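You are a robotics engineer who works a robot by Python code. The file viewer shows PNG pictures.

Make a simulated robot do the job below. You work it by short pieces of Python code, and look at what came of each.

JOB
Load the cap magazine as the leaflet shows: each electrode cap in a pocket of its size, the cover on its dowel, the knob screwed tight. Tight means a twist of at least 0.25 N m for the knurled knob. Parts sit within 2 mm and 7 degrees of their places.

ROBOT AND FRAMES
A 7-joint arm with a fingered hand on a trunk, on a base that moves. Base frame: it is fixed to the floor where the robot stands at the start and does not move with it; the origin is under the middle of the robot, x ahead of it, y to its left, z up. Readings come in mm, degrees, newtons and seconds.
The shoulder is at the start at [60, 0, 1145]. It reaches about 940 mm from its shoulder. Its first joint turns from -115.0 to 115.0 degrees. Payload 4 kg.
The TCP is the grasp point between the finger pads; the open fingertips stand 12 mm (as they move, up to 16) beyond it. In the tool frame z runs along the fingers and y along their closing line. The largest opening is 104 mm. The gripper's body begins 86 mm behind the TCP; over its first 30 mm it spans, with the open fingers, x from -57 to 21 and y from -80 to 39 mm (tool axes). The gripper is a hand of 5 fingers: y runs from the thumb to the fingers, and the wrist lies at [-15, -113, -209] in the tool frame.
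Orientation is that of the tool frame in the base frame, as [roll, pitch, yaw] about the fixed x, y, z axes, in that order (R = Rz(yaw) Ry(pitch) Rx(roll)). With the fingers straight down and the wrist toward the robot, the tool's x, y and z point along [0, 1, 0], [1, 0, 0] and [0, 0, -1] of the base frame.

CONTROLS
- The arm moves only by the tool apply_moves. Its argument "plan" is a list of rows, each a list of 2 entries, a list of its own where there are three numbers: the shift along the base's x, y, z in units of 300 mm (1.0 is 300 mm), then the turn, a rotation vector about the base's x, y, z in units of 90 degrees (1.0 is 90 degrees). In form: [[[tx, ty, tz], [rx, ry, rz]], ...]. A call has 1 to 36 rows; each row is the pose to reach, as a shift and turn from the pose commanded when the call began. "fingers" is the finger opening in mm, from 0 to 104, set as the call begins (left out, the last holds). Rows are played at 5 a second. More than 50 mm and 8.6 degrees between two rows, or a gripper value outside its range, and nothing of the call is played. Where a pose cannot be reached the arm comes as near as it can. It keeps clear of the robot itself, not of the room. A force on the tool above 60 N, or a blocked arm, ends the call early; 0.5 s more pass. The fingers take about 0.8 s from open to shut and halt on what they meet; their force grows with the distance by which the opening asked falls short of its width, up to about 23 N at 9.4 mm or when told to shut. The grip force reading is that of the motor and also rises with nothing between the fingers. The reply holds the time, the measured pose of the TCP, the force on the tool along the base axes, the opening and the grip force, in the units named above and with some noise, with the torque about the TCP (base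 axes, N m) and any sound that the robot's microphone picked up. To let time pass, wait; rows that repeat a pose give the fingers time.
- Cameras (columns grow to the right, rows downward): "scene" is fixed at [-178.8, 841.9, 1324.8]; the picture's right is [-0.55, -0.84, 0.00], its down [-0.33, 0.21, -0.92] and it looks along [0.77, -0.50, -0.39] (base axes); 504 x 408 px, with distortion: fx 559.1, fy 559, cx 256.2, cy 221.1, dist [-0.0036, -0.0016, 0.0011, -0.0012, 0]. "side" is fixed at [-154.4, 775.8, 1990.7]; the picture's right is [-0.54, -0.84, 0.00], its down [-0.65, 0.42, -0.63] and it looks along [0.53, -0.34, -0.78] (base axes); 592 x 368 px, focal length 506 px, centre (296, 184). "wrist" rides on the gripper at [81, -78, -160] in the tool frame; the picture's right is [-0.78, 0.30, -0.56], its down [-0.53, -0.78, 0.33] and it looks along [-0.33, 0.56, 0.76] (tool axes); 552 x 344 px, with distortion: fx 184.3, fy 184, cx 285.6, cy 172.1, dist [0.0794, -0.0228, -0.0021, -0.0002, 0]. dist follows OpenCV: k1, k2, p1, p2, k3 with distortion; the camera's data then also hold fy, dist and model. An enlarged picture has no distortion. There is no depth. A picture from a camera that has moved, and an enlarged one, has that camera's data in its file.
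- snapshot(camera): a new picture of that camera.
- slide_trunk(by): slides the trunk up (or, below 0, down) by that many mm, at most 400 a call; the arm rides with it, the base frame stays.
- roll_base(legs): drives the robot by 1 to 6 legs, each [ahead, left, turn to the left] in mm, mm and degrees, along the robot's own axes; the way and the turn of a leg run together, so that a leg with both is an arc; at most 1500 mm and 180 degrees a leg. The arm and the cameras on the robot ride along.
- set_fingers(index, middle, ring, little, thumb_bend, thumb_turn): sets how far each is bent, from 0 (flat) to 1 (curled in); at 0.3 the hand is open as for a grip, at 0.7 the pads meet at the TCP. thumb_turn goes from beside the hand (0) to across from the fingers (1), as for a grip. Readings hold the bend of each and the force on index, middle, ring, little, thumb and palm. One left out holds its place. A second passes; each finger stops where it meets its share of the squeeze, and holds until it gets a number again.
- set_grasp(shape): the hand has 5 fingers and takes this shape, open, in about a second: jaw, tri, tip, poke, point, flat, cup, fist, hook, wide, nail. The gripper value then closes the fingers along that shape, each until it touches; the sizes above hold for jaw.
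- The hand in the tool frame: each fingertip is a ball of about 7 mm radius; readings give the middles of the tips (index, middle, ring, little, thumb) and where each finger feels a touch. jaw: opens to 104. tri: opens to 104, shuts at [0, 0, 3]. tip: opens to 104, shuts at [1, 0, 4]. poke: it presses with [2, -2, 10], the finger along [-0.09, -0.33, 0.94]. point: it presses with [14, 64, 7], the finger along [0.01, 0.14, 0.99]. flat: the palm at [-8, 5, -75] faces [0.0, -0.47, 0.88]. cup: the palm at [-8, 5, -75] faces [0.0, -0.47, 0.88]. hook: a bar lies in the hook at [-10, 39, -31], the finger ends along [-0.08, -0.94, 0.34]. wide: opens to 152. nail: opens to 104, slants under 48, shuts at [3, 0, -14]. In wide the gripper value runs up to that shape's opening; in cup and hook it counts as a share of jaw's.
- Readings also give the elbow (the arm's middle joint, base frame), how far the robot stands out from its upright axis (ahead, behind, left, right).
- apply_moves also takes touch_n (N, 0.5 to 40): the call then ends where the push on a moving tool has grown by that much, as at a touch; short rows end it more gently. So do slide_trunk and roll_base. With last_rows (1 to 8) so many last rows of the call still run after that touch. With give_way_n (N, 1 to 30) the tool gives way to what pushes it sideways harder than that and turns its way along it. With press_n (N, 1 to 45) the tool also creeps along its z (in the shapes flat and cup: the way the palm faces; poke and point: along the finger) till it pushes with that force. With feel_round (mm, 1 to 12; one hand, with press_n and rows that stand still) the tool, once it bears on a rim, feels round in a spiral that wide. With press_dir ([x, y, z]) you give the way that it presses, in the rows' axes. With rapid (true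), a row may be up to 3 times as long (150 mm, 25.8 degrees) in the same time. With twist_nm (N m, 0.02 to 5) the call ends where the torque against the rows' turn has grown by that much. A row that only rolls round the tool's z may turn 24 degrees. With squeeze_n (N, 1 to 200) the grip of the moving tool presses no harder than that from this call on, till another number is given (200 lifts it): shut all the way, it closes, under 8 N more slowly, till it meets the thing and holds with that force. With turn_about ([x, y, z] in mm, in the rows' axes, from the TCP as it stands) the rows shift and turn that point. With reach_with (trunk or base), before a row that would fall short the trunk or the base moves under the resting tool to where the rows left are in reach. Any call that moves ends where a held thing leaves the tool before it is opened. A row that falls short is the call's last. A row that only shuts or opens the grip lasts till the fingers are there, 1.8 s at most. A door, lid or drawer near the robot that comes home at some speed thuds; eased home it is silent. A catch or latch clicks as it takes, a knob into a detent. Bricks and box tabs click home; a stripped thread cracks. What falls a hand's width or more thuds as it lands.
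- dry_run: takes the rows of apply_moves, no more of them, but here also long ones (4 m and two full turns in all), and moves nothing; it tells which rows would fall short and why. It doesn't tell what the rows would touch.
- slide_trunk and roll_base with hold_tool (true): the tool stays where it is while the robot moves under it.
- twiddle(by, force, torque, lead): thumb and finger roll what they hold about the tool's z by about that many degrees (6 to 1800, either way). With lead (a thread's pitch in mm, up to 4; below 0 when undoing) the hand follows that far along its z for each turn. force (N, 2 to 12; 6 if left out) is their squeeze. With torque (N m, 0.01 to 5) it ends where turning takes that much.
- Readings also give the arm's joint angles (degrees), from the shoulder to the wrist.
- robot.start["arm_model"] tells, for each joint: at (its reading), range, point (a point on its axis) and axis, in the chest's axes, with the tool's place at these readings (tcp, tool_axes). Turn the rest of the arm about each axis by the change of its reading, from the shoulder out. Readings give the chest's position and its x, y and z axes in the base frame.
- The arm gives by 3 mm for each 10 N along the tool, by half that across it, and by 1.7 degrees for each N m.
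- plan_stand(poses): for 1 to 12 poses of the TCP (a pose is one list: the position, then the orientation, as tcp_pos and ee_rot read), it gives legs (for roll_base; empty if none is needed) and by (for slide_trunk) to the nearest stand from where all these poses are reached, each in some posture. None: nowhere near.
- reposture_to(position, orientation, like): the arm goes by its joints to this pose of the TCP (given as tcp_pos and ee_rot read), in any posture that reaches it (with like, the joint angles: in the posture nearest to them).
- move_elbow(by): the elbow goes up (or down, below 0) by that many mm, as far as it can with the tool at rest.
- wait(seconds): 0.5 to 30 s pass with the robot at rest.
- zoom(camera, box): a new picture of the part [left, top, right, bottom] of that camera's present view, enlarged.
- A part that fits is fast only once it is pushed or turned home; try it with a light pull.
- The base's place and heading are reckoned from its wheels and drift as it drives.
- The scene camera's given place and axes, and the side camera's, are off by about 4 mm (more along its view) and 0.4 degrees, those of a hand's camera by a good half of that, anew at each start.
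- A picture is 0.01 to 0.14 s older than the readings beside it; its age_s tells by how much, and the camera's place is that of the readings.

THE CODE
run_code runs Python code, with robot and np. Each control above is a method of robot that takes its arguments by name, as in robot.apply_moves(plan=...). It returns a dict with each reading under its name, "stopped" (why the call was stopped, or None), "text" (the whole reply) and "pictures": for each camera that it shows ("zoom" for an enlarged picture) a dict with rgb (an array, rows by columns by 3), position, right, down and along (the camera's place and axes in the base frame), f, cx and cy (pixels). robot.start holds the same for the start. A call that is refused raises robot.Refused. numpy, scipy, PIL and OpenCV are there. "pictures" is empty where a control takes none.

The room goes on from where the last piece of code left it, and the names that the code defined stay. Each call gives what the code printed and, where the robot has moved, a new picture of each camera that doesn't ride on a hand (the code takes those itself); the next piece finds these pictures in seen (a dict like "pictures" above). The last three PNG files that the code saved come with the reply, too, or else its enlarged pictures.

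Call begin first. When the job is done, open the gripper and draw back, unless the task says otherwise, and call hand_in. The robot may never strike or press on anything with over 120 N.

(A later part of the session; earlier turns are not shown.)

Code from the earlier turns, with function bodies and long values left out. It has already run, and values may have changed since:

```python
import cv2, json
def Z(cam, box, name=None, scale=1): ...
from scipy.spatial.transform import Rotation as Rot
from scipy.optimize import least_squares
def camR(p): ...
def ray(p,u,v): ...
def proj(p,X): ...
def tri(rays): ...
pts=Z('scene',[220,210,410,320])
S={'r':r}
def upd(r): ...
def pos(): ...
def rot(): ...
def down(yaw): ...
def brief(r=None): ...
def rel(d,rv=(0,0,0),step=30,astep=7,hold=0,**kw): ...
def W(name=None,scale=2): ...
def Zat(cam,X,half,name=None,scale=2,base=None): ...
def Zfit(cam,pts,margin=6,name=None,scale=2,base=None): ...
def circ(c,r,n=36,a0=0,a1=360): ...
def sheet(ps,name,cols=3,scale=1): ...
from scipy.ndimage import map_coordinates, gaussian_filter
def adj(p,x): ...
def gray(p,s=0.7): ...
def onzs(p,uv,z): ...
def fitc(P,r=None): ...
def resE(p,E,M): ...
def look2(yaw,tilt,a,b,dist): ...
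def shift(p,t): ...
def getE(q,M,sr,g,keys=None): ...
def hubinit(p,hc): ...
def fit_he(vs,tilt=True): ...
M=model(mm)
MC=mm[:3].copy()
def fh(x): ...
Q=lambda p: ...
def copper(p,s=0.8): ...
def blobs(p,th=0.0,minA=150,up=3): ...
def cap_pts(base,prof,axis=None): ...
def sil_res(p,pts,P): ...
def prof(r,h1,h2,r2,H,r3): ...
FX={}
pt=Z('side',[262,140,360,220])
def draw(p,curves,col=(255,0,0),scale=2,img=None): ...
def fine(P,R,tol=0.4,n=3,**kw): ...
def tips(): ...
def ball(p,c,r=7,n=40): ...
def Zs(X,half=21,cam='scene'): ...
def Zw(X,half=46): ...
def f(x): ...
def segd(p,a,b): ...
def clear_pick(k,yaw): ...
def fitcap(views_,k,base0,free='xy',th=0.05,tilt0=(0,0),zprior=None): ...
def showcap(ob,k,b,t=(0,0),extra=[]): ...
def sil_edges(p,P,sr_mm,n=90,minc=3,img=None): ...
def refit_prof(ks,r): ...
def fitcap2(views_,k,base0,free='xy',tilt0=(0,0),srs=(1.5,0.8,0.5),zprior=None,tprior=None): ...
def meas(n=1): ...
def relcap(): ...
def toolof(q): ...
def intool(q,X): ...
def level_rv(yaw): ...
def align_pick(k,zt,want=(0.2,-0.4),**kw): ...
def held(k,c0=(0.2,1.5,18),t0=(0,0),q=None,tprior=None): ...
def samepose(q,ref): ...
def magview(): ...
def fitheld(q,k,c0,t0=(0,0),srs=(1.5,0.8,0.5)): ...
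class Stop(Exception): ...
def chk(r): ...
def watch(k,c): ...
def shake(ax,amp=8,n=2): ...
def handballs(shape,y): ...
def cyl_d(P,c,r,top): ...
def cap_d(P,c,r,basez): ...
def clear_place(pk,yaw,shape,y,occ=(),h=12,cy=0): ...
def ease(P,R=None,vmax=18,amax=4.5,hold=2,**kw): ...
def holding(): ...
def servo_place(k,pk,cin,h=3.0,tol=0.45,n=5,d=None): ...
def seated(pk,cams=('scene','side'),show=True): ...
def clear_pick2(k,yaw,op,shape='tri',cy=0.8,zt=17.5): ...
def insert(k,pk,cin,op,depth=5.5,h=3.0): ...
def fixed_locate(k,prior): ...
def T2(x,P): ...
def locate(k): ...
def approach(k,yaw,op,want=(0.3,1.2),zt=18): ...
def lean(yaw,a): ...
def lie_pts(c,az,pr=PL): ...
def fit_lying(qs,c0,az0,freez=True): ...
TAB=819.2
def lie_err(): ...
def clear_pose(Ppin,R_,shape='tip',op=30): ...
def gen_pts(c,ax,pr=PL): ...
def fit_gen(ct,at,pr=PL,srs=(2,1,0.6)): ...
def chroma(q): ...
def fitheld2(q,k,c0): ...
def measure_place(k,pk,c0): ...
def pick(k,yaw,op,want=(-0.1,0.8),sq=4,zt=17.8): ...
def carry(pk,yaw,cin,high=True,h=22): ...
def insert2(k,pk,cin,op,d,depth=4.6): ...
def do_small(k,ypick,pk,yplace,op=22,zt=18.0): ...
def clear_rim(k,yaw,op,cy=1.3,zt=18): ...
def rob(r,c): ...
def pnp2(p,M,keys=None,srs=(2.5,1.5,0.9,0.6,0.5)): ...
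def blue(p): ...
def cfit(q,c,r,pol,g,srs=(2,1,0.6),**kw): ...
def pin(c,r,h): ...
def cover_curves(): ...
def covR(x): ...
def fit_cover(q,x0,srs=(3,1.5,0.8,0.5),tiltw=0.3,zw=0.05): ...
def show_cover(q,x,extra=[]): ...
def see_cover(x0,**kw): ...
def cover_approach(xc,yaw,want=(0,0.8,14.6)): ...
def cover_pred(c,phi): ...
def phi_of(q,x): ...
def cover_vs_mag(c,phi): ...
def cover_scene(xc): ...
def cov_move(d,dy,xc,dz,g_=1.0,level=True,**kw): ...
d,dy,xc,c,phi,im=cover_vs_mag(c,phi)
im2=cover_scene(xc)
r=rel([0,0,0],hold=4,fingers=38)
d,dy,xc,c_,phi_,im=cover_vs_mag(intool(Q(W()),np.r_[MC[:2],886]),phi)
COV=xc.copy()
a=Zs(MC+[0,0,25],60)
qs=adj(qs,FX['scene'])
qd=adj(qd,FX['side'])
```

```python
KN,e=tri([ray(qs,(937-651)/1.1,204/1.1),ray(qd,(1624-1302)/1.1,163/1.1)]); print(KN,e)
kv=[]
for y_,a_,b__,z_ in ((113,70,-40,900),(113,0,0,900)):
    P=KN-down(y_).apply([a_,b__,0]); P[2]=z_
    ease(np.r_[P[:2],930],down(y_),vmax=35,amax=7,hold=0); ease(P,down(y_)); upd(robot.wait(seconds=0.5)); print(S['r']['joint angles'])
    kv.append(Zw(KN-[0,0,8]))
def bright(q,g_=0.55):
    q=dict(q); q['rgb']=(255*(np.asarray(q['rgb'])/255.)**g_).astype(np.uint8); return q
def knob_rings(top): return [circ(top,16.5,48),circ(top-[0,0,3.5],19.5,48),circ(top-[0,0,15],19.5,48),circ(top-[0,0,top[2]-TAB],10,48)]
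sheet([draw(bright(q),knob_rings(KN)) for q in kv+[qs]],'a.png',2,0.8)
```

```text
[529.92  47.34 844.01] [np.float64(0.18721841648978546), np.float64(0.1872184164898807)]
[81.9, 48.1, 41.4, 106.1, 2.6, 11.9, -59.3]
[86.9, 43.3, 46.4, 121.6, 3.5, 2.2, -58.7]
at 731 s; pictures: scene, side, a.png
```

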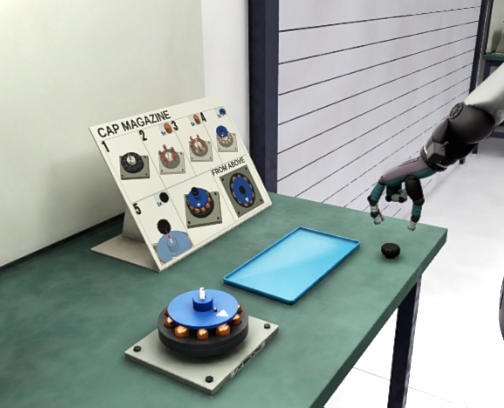

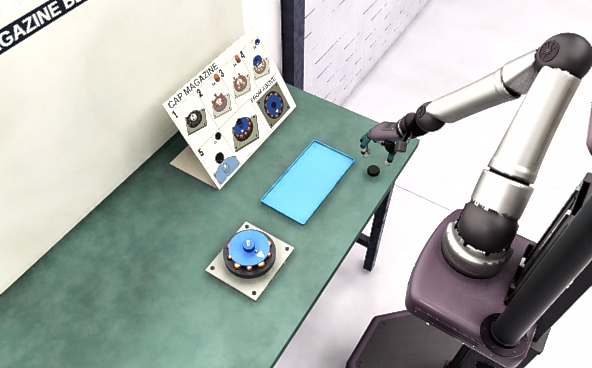

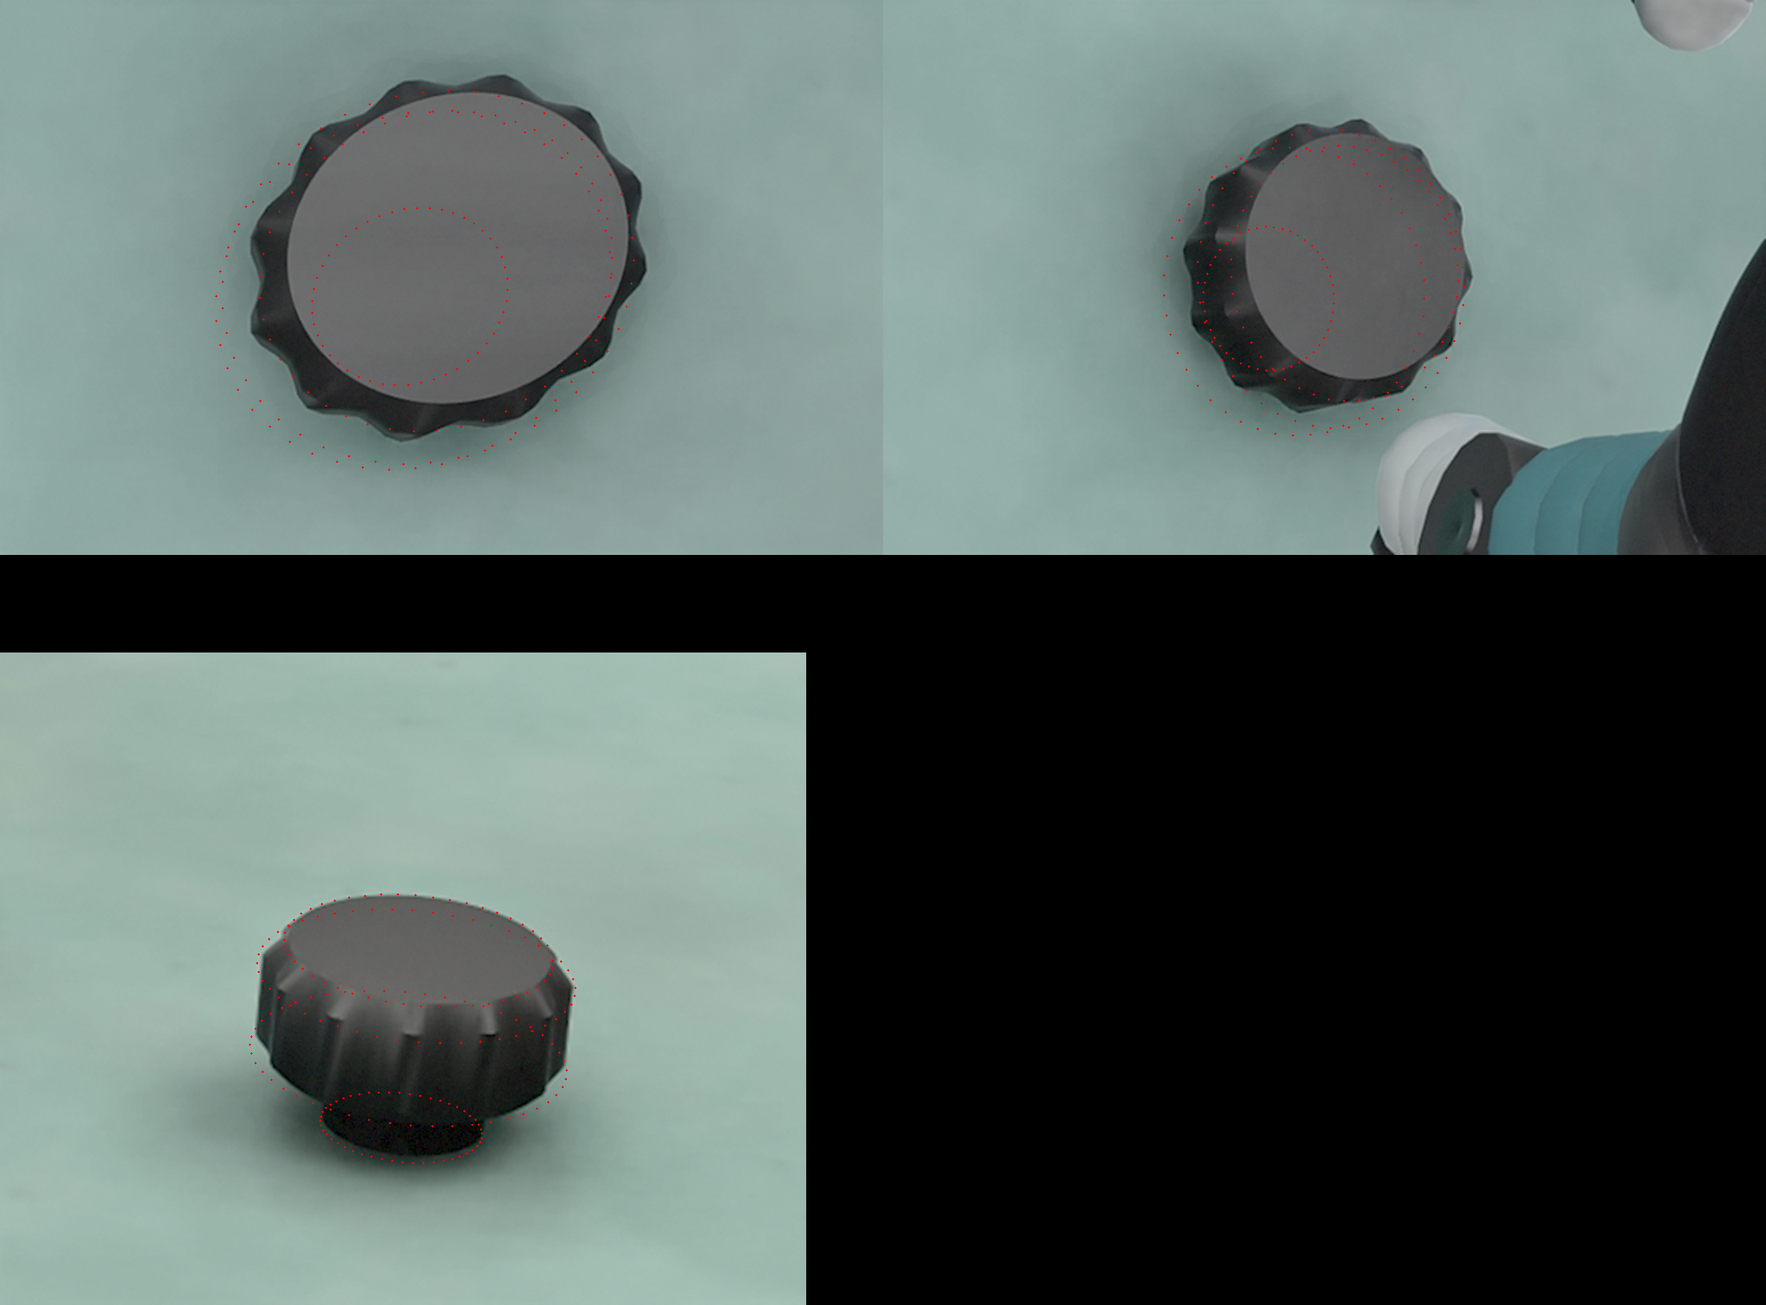

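```python
def lgray(q): return gaussian_filter(255*(np.asarray(q['rgb'],float).mean(2)/255.)**0.55,0.7)
for q in kv+[qs,qd]:
    print(cfit(q,np.r_[KN[:2],843.5],16.4,0,lgray(q),(3,1.2,0.6)))
RK=16.3
def fit_knob(q,x0,srs=(2.5,1.2,0.6,0.4),tiltw=0.1,zw=0.05,pol=0):
    g=lgray(q); x=np.array(x0,float); H,Wd=g.shape; a=np.linspace(0,2*np.pi,90,endpoint=False); N=np.c_[np.cos(a),np.sin(a),0*a]
    Rk=lambda y:Rot.from_rotvec([y[3],y[4],0],degrees=True)
    for sr in srs:
        ts=np.linspace(-sr,sr,41); O=[]
        for n_ in N:
            uv=proj(q,Rk(x).apply((RK+ts)[:,None]*n_)+x[:3])
            if uv.min()<2 or uv[:,0].max()>Wd-3 or uv[:,1].max()>H-3: continue
            v=map_coordinates(g,[uv[:,1],uv[:,0]],order=3,prefilter=False); ds=np.linalg.norm(uv[-1]-uv[0])/40; d=np.abs(np.gradient(v))/ds
            pk_=[i for i in range(1,40) if d[i]>=d[i-1] and d[i]>=d[i+1] and d[i]>3.0]
            if not pk_: continue
            j=pk_[0]; den=d[j-1]-2*d[j]+d[j+1]; t=j+(0.5*(d[j-1]-d[j+1])/den if den else 0)
            O.append([np.interp(t,np.arange(41),uv[:,0]),np.interp(t,np.arange(41),uv[:,1])])
        O=np.array(O); D=np.c_[(O[:,0]-q['cx'])/q['f'],(O[:,1]-q['cy'])/q['f'],np.ones(len(O))]@camR(q)
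        def res(y):
            Ri=Rk(y).inv(); o=Ri.apply(q['position']-y[:3]); d=Ri.apply(D); X=o+d*(-o[2]/d[:,2])[:,None]; return np.linalg.norm(X[:,:2],axis=1)-RK
        c=max(0.06,sr/5)
        x=least_squares(lambda y:np.r_[rob(res(y),c),(y[2]-x0[2])*(zw if sr<2 else 1),(y[3:5]-np.array(x0[3:5]))*(tiltw if sr<1 else 2)],x).x
    r_=res(x); im=draw(bright(q),[Rk(x).apply(circ(np.zeros(3),RK,60))+x[:3],Rk(x).apply(circ(np.array([0,0,-23.7]),10,40))+x[:3]])
    for u_,v_ in O: cv2.circle(im,(int(2*u_+0.5),int(2*v_+0.5)),1,(0,255,0),-1)
    return x,(abs(r_)<0.1).sum(),im
for q in kv: print(fit_knob(q,np.r_[KN[:2]+[1.5,-0.5],843.5,0,0])[:2])
```

```text
(array([531.18,  47.7 ,  17.89]), np.float64(0.23566061032870422))
(array([532.56,  47.12,  16.88]), np.float64(0.19110653700599123))
(array([530.68,  46.37,  16.25]), np.float64(0.06067216323284619))
(array([530.42,  46.46,  16.07]), np.float64(0.06794628020349691))
(array([533.  ,  47.98, 843.14,   0.2 ,   0.06]), np.int64(90))
(array([533.94,  47.45, 841.33,  -0.03,   0.14]), np.int64(73))
at 731 s; pictures: none, as the robot has not moved
```

```python
RK=16.2
def see_knob(x0,**kw):
    q=Zw(np.array(x0[:3])-[0,0,5]); x,n,im=fit_knob(q,x0,**kw); c=intool(q,x[:3]); R_=toolof(q)[1]
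    ax=R_.inv().apply(Rot.from_rotvec([x[3],x[4],0],degrees=True).apply([0,0,-1])); print('knob',x,n,'in tool',c,'tilt in tool',np.degrees(ax[:2]))
    if n<35: sheet([im],'a.png',1); raise Stop('bad knob fit')
    return x,c,im
xk=np.r_[533,47.7,843,0,0]; want=np.array([0,0.5,-4.3]); yaw=113
rel([0,0,0],hold=3,fingers=48)
for zt in (20,want[2]+1,want[2],want[2]):
    x,c,im=see_knob(xk); d=rot().apply(c-np.array([want[0],want[1],zt])); assert np.linalg.norm(d[:2])<7; print('move',d)
    if zt==want[2] and np.linalg.norm(d[:2])<0.8 and abs(d[2])<0.8: break
    if zt==20: chk(rel([d[0],d[1],0],level_rv(yaw),hold=1)); chk(rel([0,0,d[2]],step=6,hold=2,touch_n=4))
    else: chk(rel(d*[0.8,0.8,1],step=3,hold=2,touch_n=3.5))
x,c,im=see_knob(xk); brief()
sheet([im,cv2.resize(Zs(xk[:3],25)['rgb'],None,fx=1.7,fy=1.7)],'a.png',2,0.8)
```

```text
knob [533.22  47.79 842.71  -0.02   0.11] 73 in tool [-2.36  3.76 56.7 ] tilt in tool [-0.18 -0.17]
move [  3.85  -0.74 -36.71]
knob [533.86  47.13 843.13   0.12   0.09] 67 in tool [ 1.1  -0.9  19.37] tilt in tool [ 0.19 -0.41]
move [ -1.55   0.49 -22.68]
knob [532.96  47.02 844.68   0.05   0.04] 69 in tool [ 1.01  0.37 -4.3 ] tilt in tool [ 0.23 -0.4 ]
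move [-0.51  0.88 -0.  ]
knob [532.49  47.49 843.06   0.01   0.03] 71 in tool [-0.16  1.24 -3.82] tilt in tool [ 0.07 -0.35]
move [ 0.74  0.14 -0.48]
knob [532.5   47.49 843.05   0.01   0.02] 71 in tool [-0.16  1.24 -3.82] tilt in tool [ 0.06 -0.34]
t 738.0 pos [530.9, 46.9, 840.0] rot [179.7, 0.1, 112.8] F [0.3, -0.3, 0.5] T [-0.03, 0.02, 0.02] w 47.8 gf 0.0 ff [0.0, 0.0, 0.0, 0.1, 0.0, 0.1] stop None
at 738 s; pictures: scene, side, a.png
```

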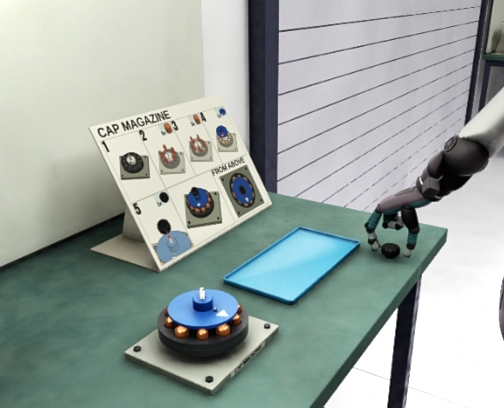

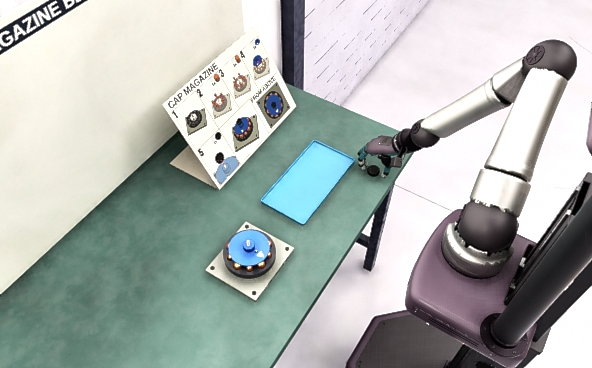

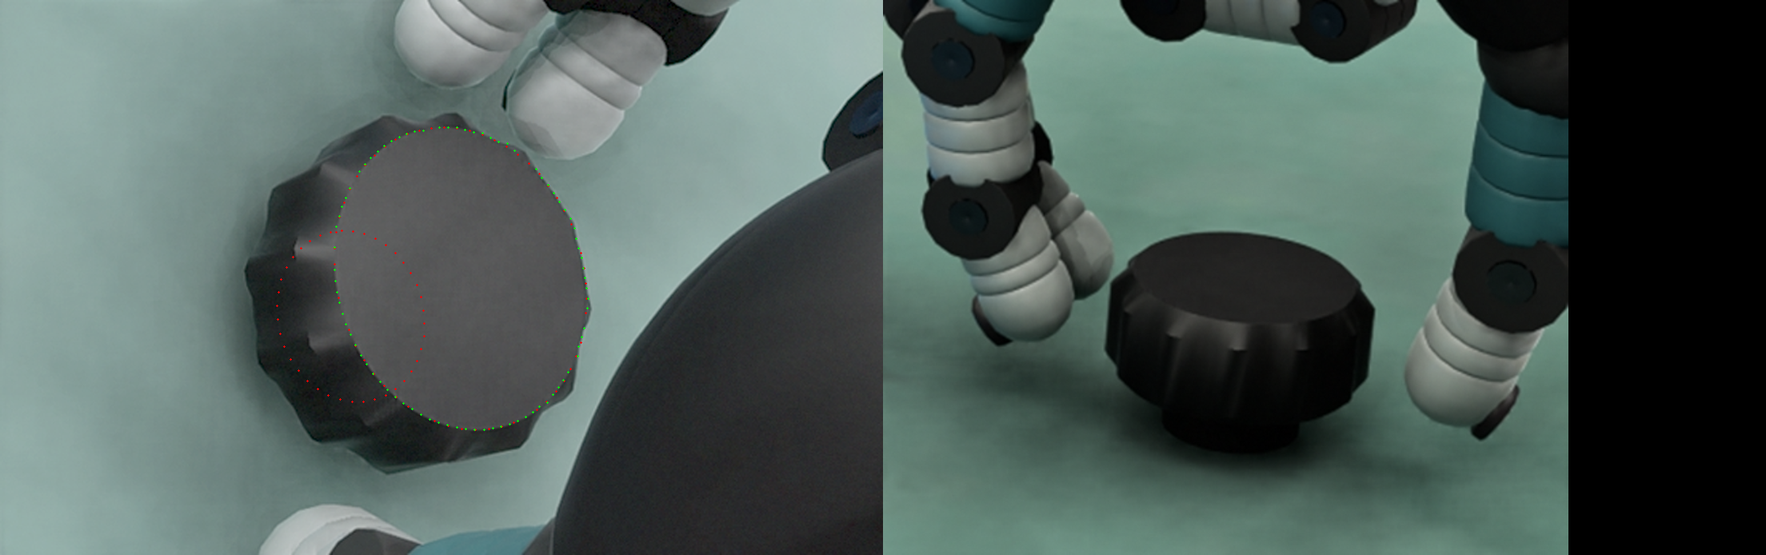

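```python
def knob_pred(c): return np.r_[pos()+rot().apply(c),0,0]
def see_held_knob(c,**kw):
    q=Zw(pos()+rot().apply(c+np.array([0,0,5]))); P,R_=toolof(q); x,n,im=fit_knob(q,np.r_[P+R_.apply(c),0,0],**kw); c2=intool(q,x[:3])
    ax=R_.inv().apply(Rot.from_rotvec([x[3],x[4],0],degrees=True).apply([0,0,-1])); print('knob',x,n,'in tool',c2,'tilt in tool',np.degrees(ax[:2]),S['r']['finger forces'])
    return x,c2,im
r=chk(rel([0,0,0],hold=7,fingers=0,squeeze_n=7)); print(r['finger forces'],r['fingertips'],r.get('touch'))
x,c,im=see_held_knob(c)
chk(rel([0,0,4],step=2,hold=2)); x,c,im=see_held_knob(c)
upd(robot.wait(seconds=1.5)); x,c,im=see_held_knob(c)
sheet([im,cv2.resize(Zs(xk[:3],25)['rgb'],None,fx=1.7,fy=1.7)],'a.png',2,0.8)
```

```text
[2.9, 4.5, 0.0, 0.0, 6.9, 0.0] [[7.8, 23.1, 4.2], [-8.4, 22.0, 4.7], [-24.5, -5.4, -65.2], [-37.4, -5.4, -70.4], [-1.4, -22.7, 2.8]] [[6.6, 17.7, 4.1], [-7.6, 16.4, 3.9], None, None, [-1.5, -18.2, 2.2]]
knob [532.35  47.54 843.17   0.13   0.15] 72 in tool [-0.24  0.99 -4.2 ] tilt in tool [ 0.22 -0.43] [2.9, 4.5, 0.0, 0.0, 6.9, 0.0]
knob [533.12  48.65 848.41  -0.09   0.45] 65 in tool [-0.31  1.03 -3.93] tilt in tool [ 0.15 -0.72] [2.8, 4.3, 0.0, 0.1, 6.9, 0.1]
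knob [533.14  48.65 848.45  -0.07   0.45] 64 in tool [-0.3   1.02 -3.94] tilt in tool [ 0.17 -0.73] [2.8, 4.3, 0.0, 0.0, 6.9, 0.0]
at 743 s; pictures: scene, side, a.png
```

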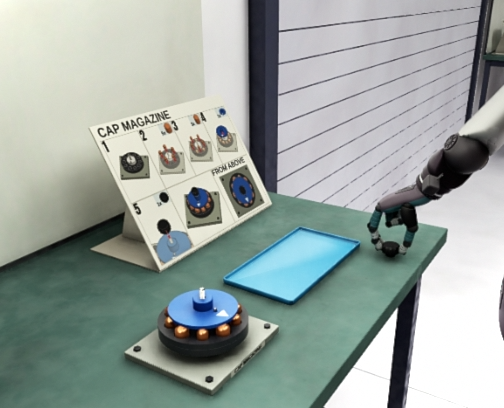

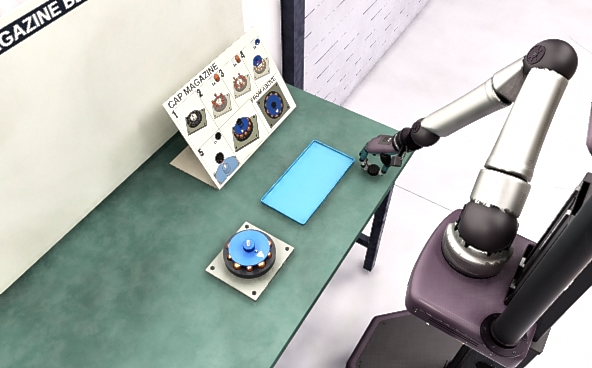

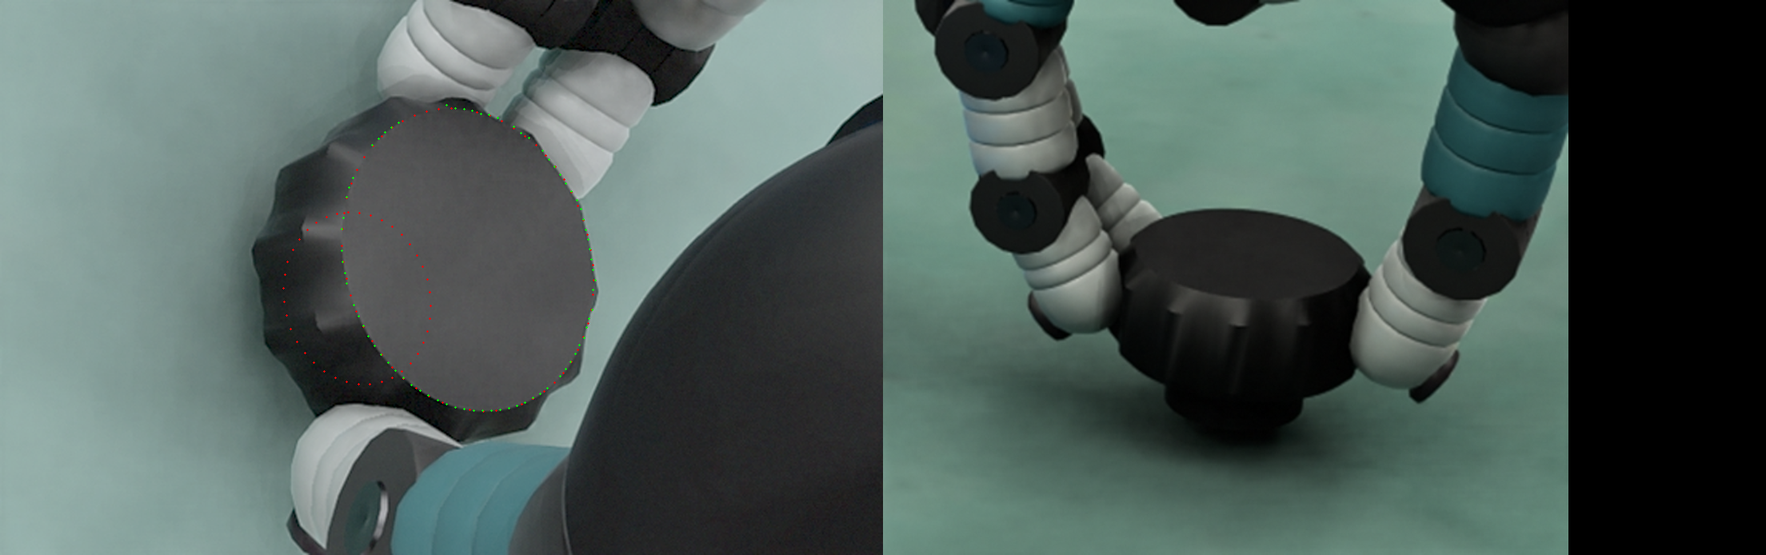

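```python
def mag_pose():
    bb=Q(W()); pm=Q(Zfit('wrist',circ(MC,70),base=bb,margin=2))
    A=np.asarray(pm['rgb'],float); bm=cv2.dilate(((A[...,2]-A[...,0])>35).astype(np.uint8),np.ones((7,7),np.uint8))
    g=gray(pm); x=np.zeros(6); cm=cv2.dilate((copper(pm)>0.1).astype(np.uint8),np.ones((7,7),np.uint8))|bm
    xc,n,N,O=fit_cover(pm,COV,tiltw=3); t=COV[:3]-xc[:3]; qm=shift(pm,t)
    E=getE(qm,M,0.9,g,['disc']); e=E['disc']; e=e[cm[e[:,1].round().astype(int),e[:,0].round().astype(int)]==0]
    xd,err=fitc(onzs(qm,e,MC[2]),M['disc'][1])
    if n<55 or np.abs(t).max()>5: sheet([show_cover(pm,xc)],'a.png',1); raise Stop(f'bad cover ref {n} {t}')
    return qm,bb,t,n,xd-MC[:2],xc
def knob_vs_mag(c,show=True):
    qm,bb,t,n,dd,xc=mag_pose(); P,R_=toolof(qm)
    q=samepose(Zat('wrist',pos()+rot().apply(c+np.array([0,0,5])),46,base=bb),qm)
    x,nk,im=fit_knob(q,np.r_[P+R_.apply(c),0,0]); bot=x[:3]+Rot.from_rotvec([x[3],x[4],0],degrees=True).apply([0,0,-23.7])
    d=np.r_[MC[:2]-bot[:2],bot[2]]; c2=intool(q,x[:3])
    print('ref',t,n,'disc',dd,'| knob',nk,'top',x[:3],'tilt',x[3:],'in tool',c2,'| need',d[:2],'bottom z',d[2].round(2),'F',S['r']['contact_force'])
    if nk<30: sheet([im],'a.png',1); raise Stop('bad knob fit')
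    return d,x,c2,im,P
chk(rel([0,0,30],step=8)); holding()
ease([560,260,900],down(150),vmax=18,hold=0); holding()
ease([520,400,952],down(195),vmax=18,hold=0); holding()
ease(np.r_[MC[:2]-down(195).apply(c)[:2],950],down(195),vmax=14); upd(robot.wait(seconds=0.5)); holding(); print(S['r']['joint angles'])
d,x,c,im,P=knob_vs_mag(c)
sheet([im,cv2.resize(Zs(MC+[0,0,55],30)['rgb'],None,fx=1.7,fy=1.7)],'a.png',2,0.8)
rows=[[[0,0,-12/300],[0,0,-8*(i+1)/90]] for i in range(24)]; print(robot.dry_run(plan=rows)['text'])
```

```text
[25.1, 53.2, 52.8, 92.9, -7.6, 35.3, -67.5]
ref [-0.26 -0.39 -0.24] 108 disc [-0.06  0.01] | knob 67 top [477.52 504.48 952.03] tilt [-0.22 -0.15] in tool [-0.74  0.89 -3.76] | need [0.28 0.8 ] bottom z 928.33 F [-0.1, 0.2, 0.1]
every row is in reach
fingertips at the last pose, as now bent (base frame): [[487.0, 482.0, 933.0], [470.0, 481.0, 933.0], [452.0, 507.0, 1003.0], [440.0, 508.0, 1007.0], [476.0, 527.0, 934.0]]
at 756 s; pictures: scene, side, a.png
```

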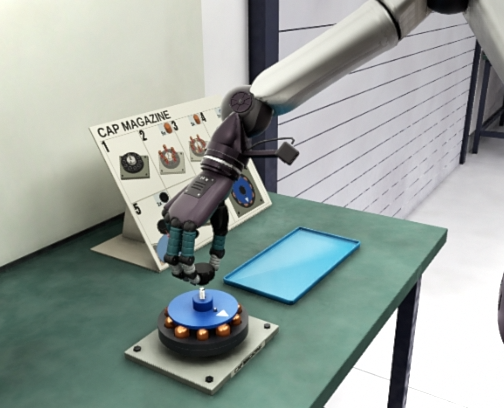

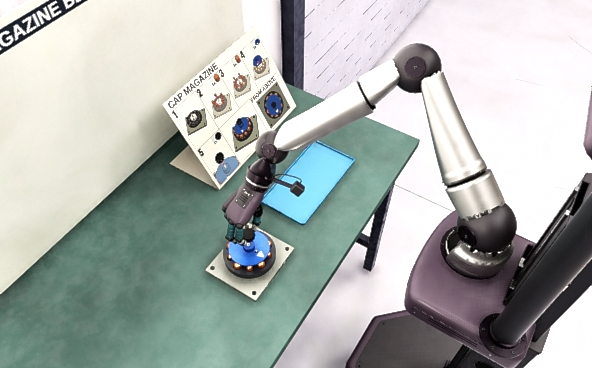

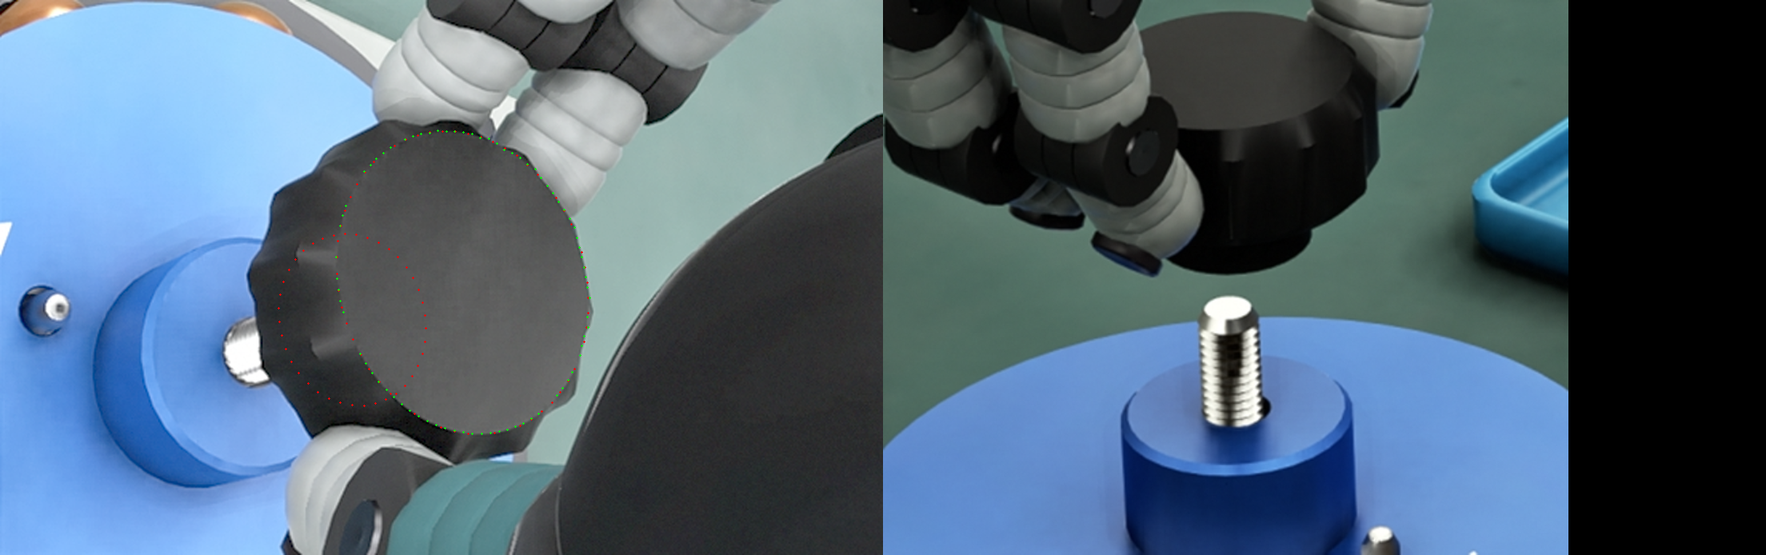

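```python
chk(rel([d[0],d[1],921.5-d[2]],step=3,hold=2,touch_n=3))
for i in range(4):
    d,x,c,im,P=knob_vs_mag(c)
    if np.linalg.norm(d[:2])<0.35: break
    chk(rel([d[0]*0.8,d[1]*0.8,0],hold=2,touch_n=3))
r=rel([0,0,-16],step=0.8,hold=2,touch_n=3); brief()
r=upd(robot.wait(seconds=1)); print(r['mean force'])
d,x,c,im,P=knob_vs_mag(c)
sheet([im,cv2.resize(Zs(MC+[0,0,50],30)['rgb'],None,fx=1.7,fy=1.7)],'a.png',2,0.8)
```

```text
ref [-1.18 -0.84 -0.75] 107 disc [-0.    0.05] | knob 66 top [478.08 505.41 945.4 ] tilt [-0.17 -0.25] in tool [-0.71  0.85 -3.8 ] | need [-0.32 -0.15] bottom z 921.7 F [-0.5, 0.5, -0.4]
ref [-0.09  0.09 -0.54] 104 disc [-0.04  0.01] | knob 67 top [476.92 505.25 945.49] tilt [-0.27 -0.19] in tool [-0.69  0.84 -3.85] | need [0.86 0.06] bottom z 921.79 F [0.4, -0.2, 0.2]
ref [-0.08  0.07 -0.5 ] 103 disc [-0.04  0.01] | knob 66 top [476.92 505.25 945.44] tilt [-0.25 -0.14] in tool [-0.72  0.87 -3.78] | need [0.88 0.04] bottom z 921.74 F [0.7, 0.4, -1.2]
ref [-1.2  -0.6  -0.61] 109 disc [-0.03  0.01] | knob 63 top [477.98 504.95 945.91] tilt [-1.62  1.26] in tool [-0.76  0.98 -4.13] | need [0.4  0.91] bottom z 922.23 F [-0.1, -0.3, -1.2]
t 765.6 pos [479.2, 505.5, 928.0] rot [179.7, 0.2, -165.0] F [-1.0, -0.9, 1.3] T [0.05, 0.01, 0.05] w 31.2 gf 5.2 ff [2.7, 2.8, 0.0, 0.0, 5.4, 0.1] stop None
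[-1.12, -0.43, 1.9]
ref [-1.22 -0.82 -1.66] 101 disc [-0.04  0.01] | knob 66 top [477.94 505.53 931.41] tilt [0.02 0.07] in tool [-0.25  0.42 -4.58] | need [-0.06 -0.35] bottom z 907.71 F [-0.9, -0.4, 2.0]
at 767 s; pictures: scene, side, a.png
```

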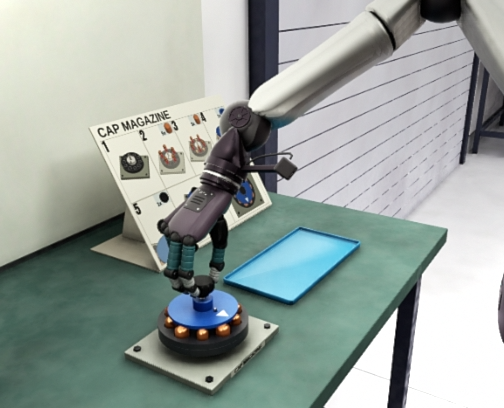

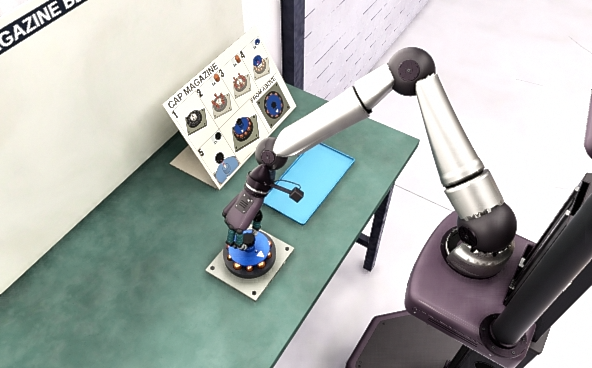

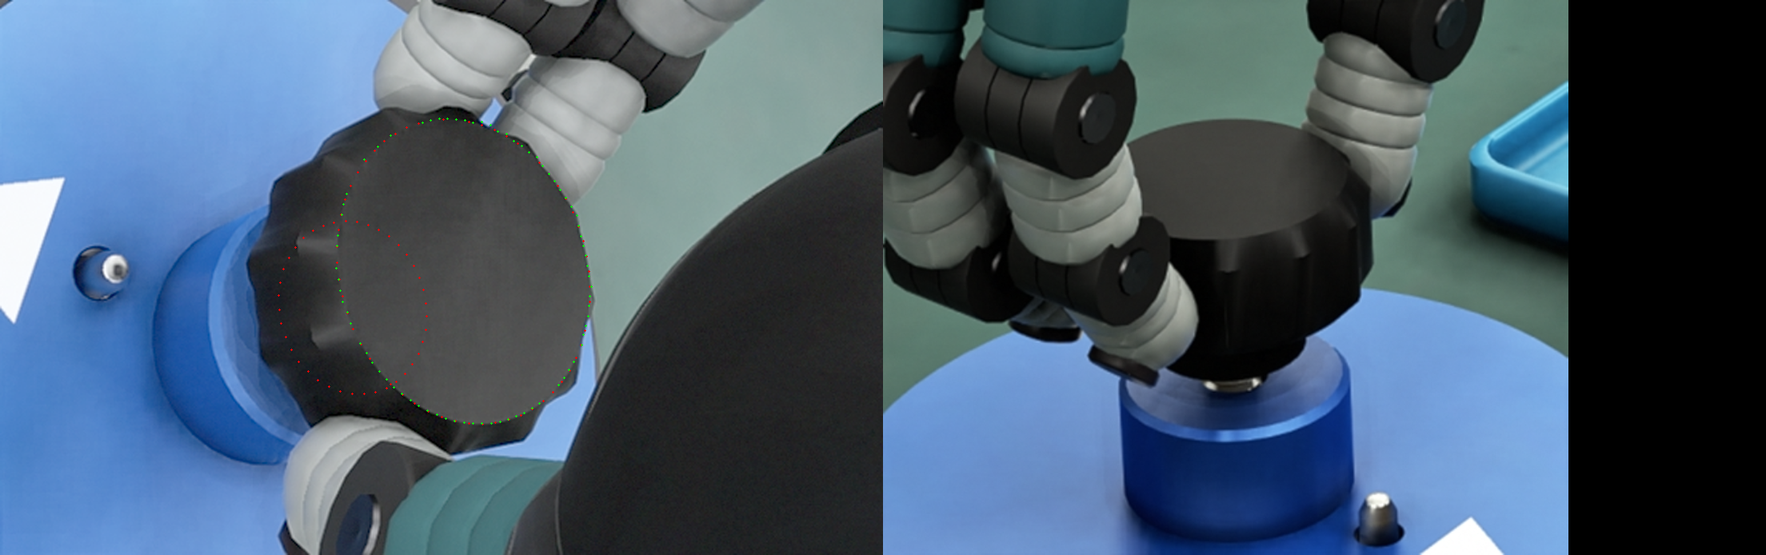

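```python
def stroke(deg,c,step=7,dz=0,**kw):
    n=int(np.ceil(abs(deg)/step)); ta=rot().apply([c[0],c[1],0])
    rows=[[[0,0,dz*(i+1)/n/300],[0,0,deg*(i+1)/n/90]] for i in range(n)]; rows+=[rows[-1]]
    r=upd(robot.apply_moves(plan=rows,turn_about=[float(v) for v in ta],**kw)); brief(); return r
r=stroke(-150,c,press_n=3,twist_nm=0.15); print(r['text'])
d,x,c,im,P=knob_vs_mag(c)
sheet([im,cv2.resize(Zs(MC+[0,0,50],30)['rgb'],None,fx=1.7,fy=1.7)],'a.png',2,0.8)
```

```text
t 771.8 pos [478.7, 506.7, 927.4] rot [179.5, -0.3, 45.2] F [-1.9, -2.4, 2.8] T [-0.02, 0.01, 0.06] w 28.8 gf 7.0 ff [2.3, 4.9, 0.0, 0.1, 6.7, 0.1] stop None
time_s: 771.8
tcp_pos: [478.7, 506.7, 927.4]
ee_rot: [179.5, -0.3, 45.2]
contact_force: [-1.9, -2.4, 2.8]
torque: [-0.02, 0.01, 0.06]
grip_width: 28.8
gripper_force: 7.0
shape: tri
bend: [0.59, 0.58, 1.0, 1.0, 0.59, 1.0]
finger forces: [2.3, 4.9, 0.0, 0.1, 6.7, 0.1]
fingertips: [[9.0, 20.9, 4.1], [-9.3, 22.6, 4.3], [-25.5, -5.0, -64.2], [-36.6, -6.0, -70.1], [-1.6, -23.8, 3.5]]
touch: [[6.2, 16.7, 4.7], [-7.8, 16.9, 4.0], -, -, [-3.4, -18.4, 4.5]]
joint angles: [-76.1, 76.2, -75.5, 84.2, 37.4, 63.9, 76.4]
elbow: [64.1, 464.6, 1212.0]
joints allow a turn about the tool's z of: [100.0, -290.0]
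trunk travel left (down, up): [-709.0, 281.0]
robot x, y, heading: [60.4, 105.1, 23.5]
stands out: [577.0, 276.0, 398.0, 276.0]
chest position: [63.0, 108.0, 1127.7]
chest axes: [[0.9178, 0.397, -0.0007], [-0.397, 0.9178, -0.002], [-0.0002, 0.0021, 1.0]]
ref [ 0.11 -0.12  0.74] 83 disc [-0.01  0.43] | knob 68 top [477.98 505.35 931.2 ] tilt [0.1  0.08] in tool [-2.11  0.31 -4.74] | need [-0.08 -0.2 ] bottom z 907.5 F [-1.9, -2.4, 2.8]
at 772 s; pictures: scene, side, a.png
```

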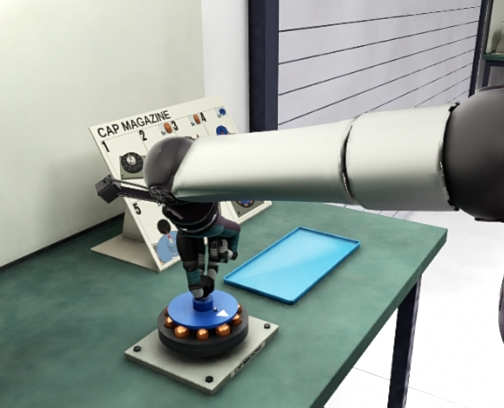

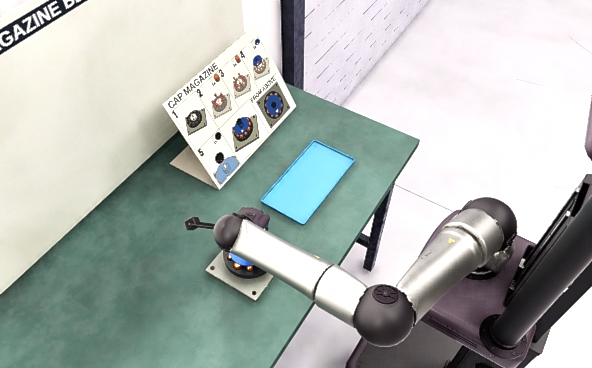

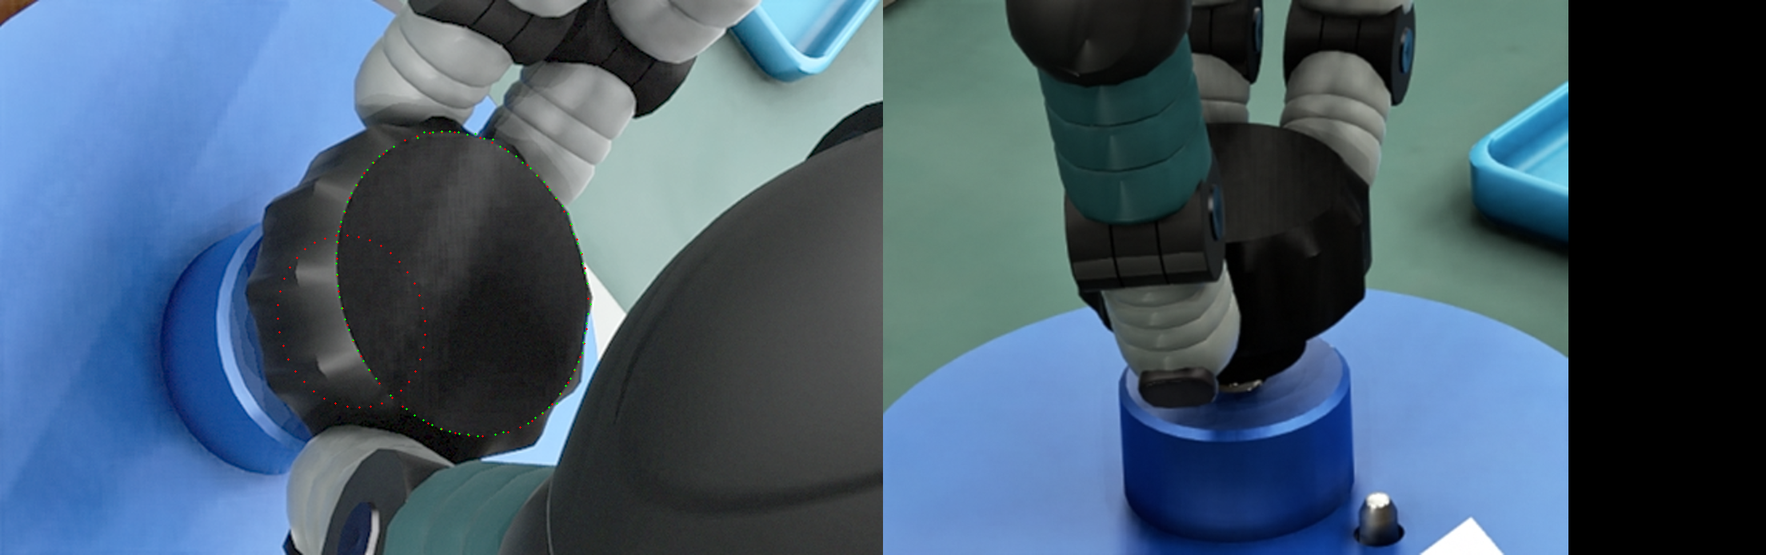

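```python
KZ=[931.2]
def knob_height():
    q=Zs(MC+[0,0,58],21); x,n,im=fit_knob(q,np.r_[MC[:2],KZ[-1],0,0],srs=(1.5,0.8,0.5),zw=0.0,tiltw=2)
    o,dv=ray(q,*proj(q,x[:3])[0]); t=((MC[:2]-o[:2])@dv[:2])/(dv[:2]@dv[:2]); return (o+dv*t)[2],n
def regrip(yaw,sq,want=np.array([-0.2,0.6,-4.4])):
    rel([0,0,0],hold=3,fingers=49); 
    cur=S['r']['ee_rot'][2]%360; dyaw=yaw-cur; n=int(np.ceil(abs(dyaw)/8)) or 1
    d0=np.r_[MC[:2],KZ[-1]]-down(yaw).apply(want)-pos(); d0=np.clip(d0,-2.5,2.5)
    rows=[[list(d0*(i+1)/n/300*0.6),[0,0,dyaw*(i+1)/n/90]] for i in range(n)]; chk(upd(robot.apply_moves(plan=rows+[rows[-1]]*2)))
    for i in range(4):
        q=Zw(np.r_[MC[:2],KZ[-1]-5]); x,nk,im=fit_knob(q,np.r_[MC[:2],KZ[-1],0,0],srs=(3,1.5,0.7,0.4),tiltw=1); c=intool(q,x[:3]); d=rot().apply(c-want)
        if nk<30 or np.linalg.norm(d)>5: sheet([im],'a.png',1); raise Stop(f'bad knob fit {nk} {d}')
        if np.linalg.norm(d[:2])<0.7 and abs(d[2])<1.0 or i==3: break
        lv=level_rv(yaw); lv[np.abs(lv)<0.4]=0
        chk(rel(d*0.85,lv,hold=2))
    h,n=knob_height(); 
    r=chk(rel([0,0,0],hold=6,fingers=0,squeeze_n=sq)); print('regrip c',c,'scene height',round(h,2),n,'ff',r['finger forces'],'F',r['contact_force'],'T',r['torque'])
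    return c,h
for s_i in range(4):
    c,h=regrip(190,8); KZ.append(KZ[-1]-0.47 if abs(h-KZ[-1])>1.5 else h)
    r=stroke(-140,c,press_n=2,twist_nm=0.15)
    if r['stopped']: print(r['text']); break
sheet([Zs(MC+[0,0,50],30),bright(Zw(pos()))],'a.png',2,1.5)
```

```text
regrip c [-0.87  0.49 -4.38] scene height 931.22 84 ff [3.8, 4.0, 0.1, 0.0, 7.2, 0.1] F [1.4, 0.5, 0.4] T [-0.01, 0.03, 0.0]
t 787.9 pos [477.9, 505.6, 927.0] rot [179.6, -0.3, 49.7] F [-3.6, -4.2, 2.5] T [-0.04, 0.03, 0.02] w 30.3 gf 8.0 ff [3.9, 4.9, 0.1, 0.0, 7.7, 0.0] stop None
regrip c [-0.24  0.2  -4.99] scene height 930.73 85 ff [3.7, 4.4, 0.0, 0.0, 7.7, 0.0] F [-0.6, 0.8, 0.0] T [0.01, 0.02, 0.04]
t 803.2 pos [479.4, 505.7, 926.2] rot [179.7, 0.0, 50.0] F [-3.1, -4.8, 2.5] T [-0.03, 0.0, 0.05] w 29.0 gf 8.2 ff [3.8, 4.8, 0.1, 0.0, 8.7, 0.0] stop None
regrip c [-0.53  0.34 -4.89] scene height 930.25 83 ff [4.6, 3.5, 0.0, 0.0, 7.5, 0.0] F [0.1, 0.1, -0.1] T [-0.02, -0.01, -0.01]
t 819.6 pos [478.8, 507.6, 924.5] rot [179.7, -0.2, 50.2] F [-2.3, -2.6, 2.7] T [-0.03, 0.02, 0.05] w 29.3 gf 8.3 ff [3.8, 4.2, 0.0, 0.0, 7.8, 0.0] stop None
regrip c [-0.78  0.73 -4.98] scene height 929.77 82 ff [3.9, 3.8, 0.1, 0.0, 6.4, 0.1] F [-0.2, 1.1, -1.5] T [0.02, -0.02, 0.03]
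t 835.8 pos [478.8, 506.5, 923.8] rot [179.7, -0.4, 49.7] F [-3.3, -4.1, 3.1] T [-0.04, -0.05, 0.05] w 31.0 gf 7.7 ff [3.4, 4.7, 0.0, 0.0, 7.9, 0.0] stop None
at 836 s; pictures: scene, side, a.png
```

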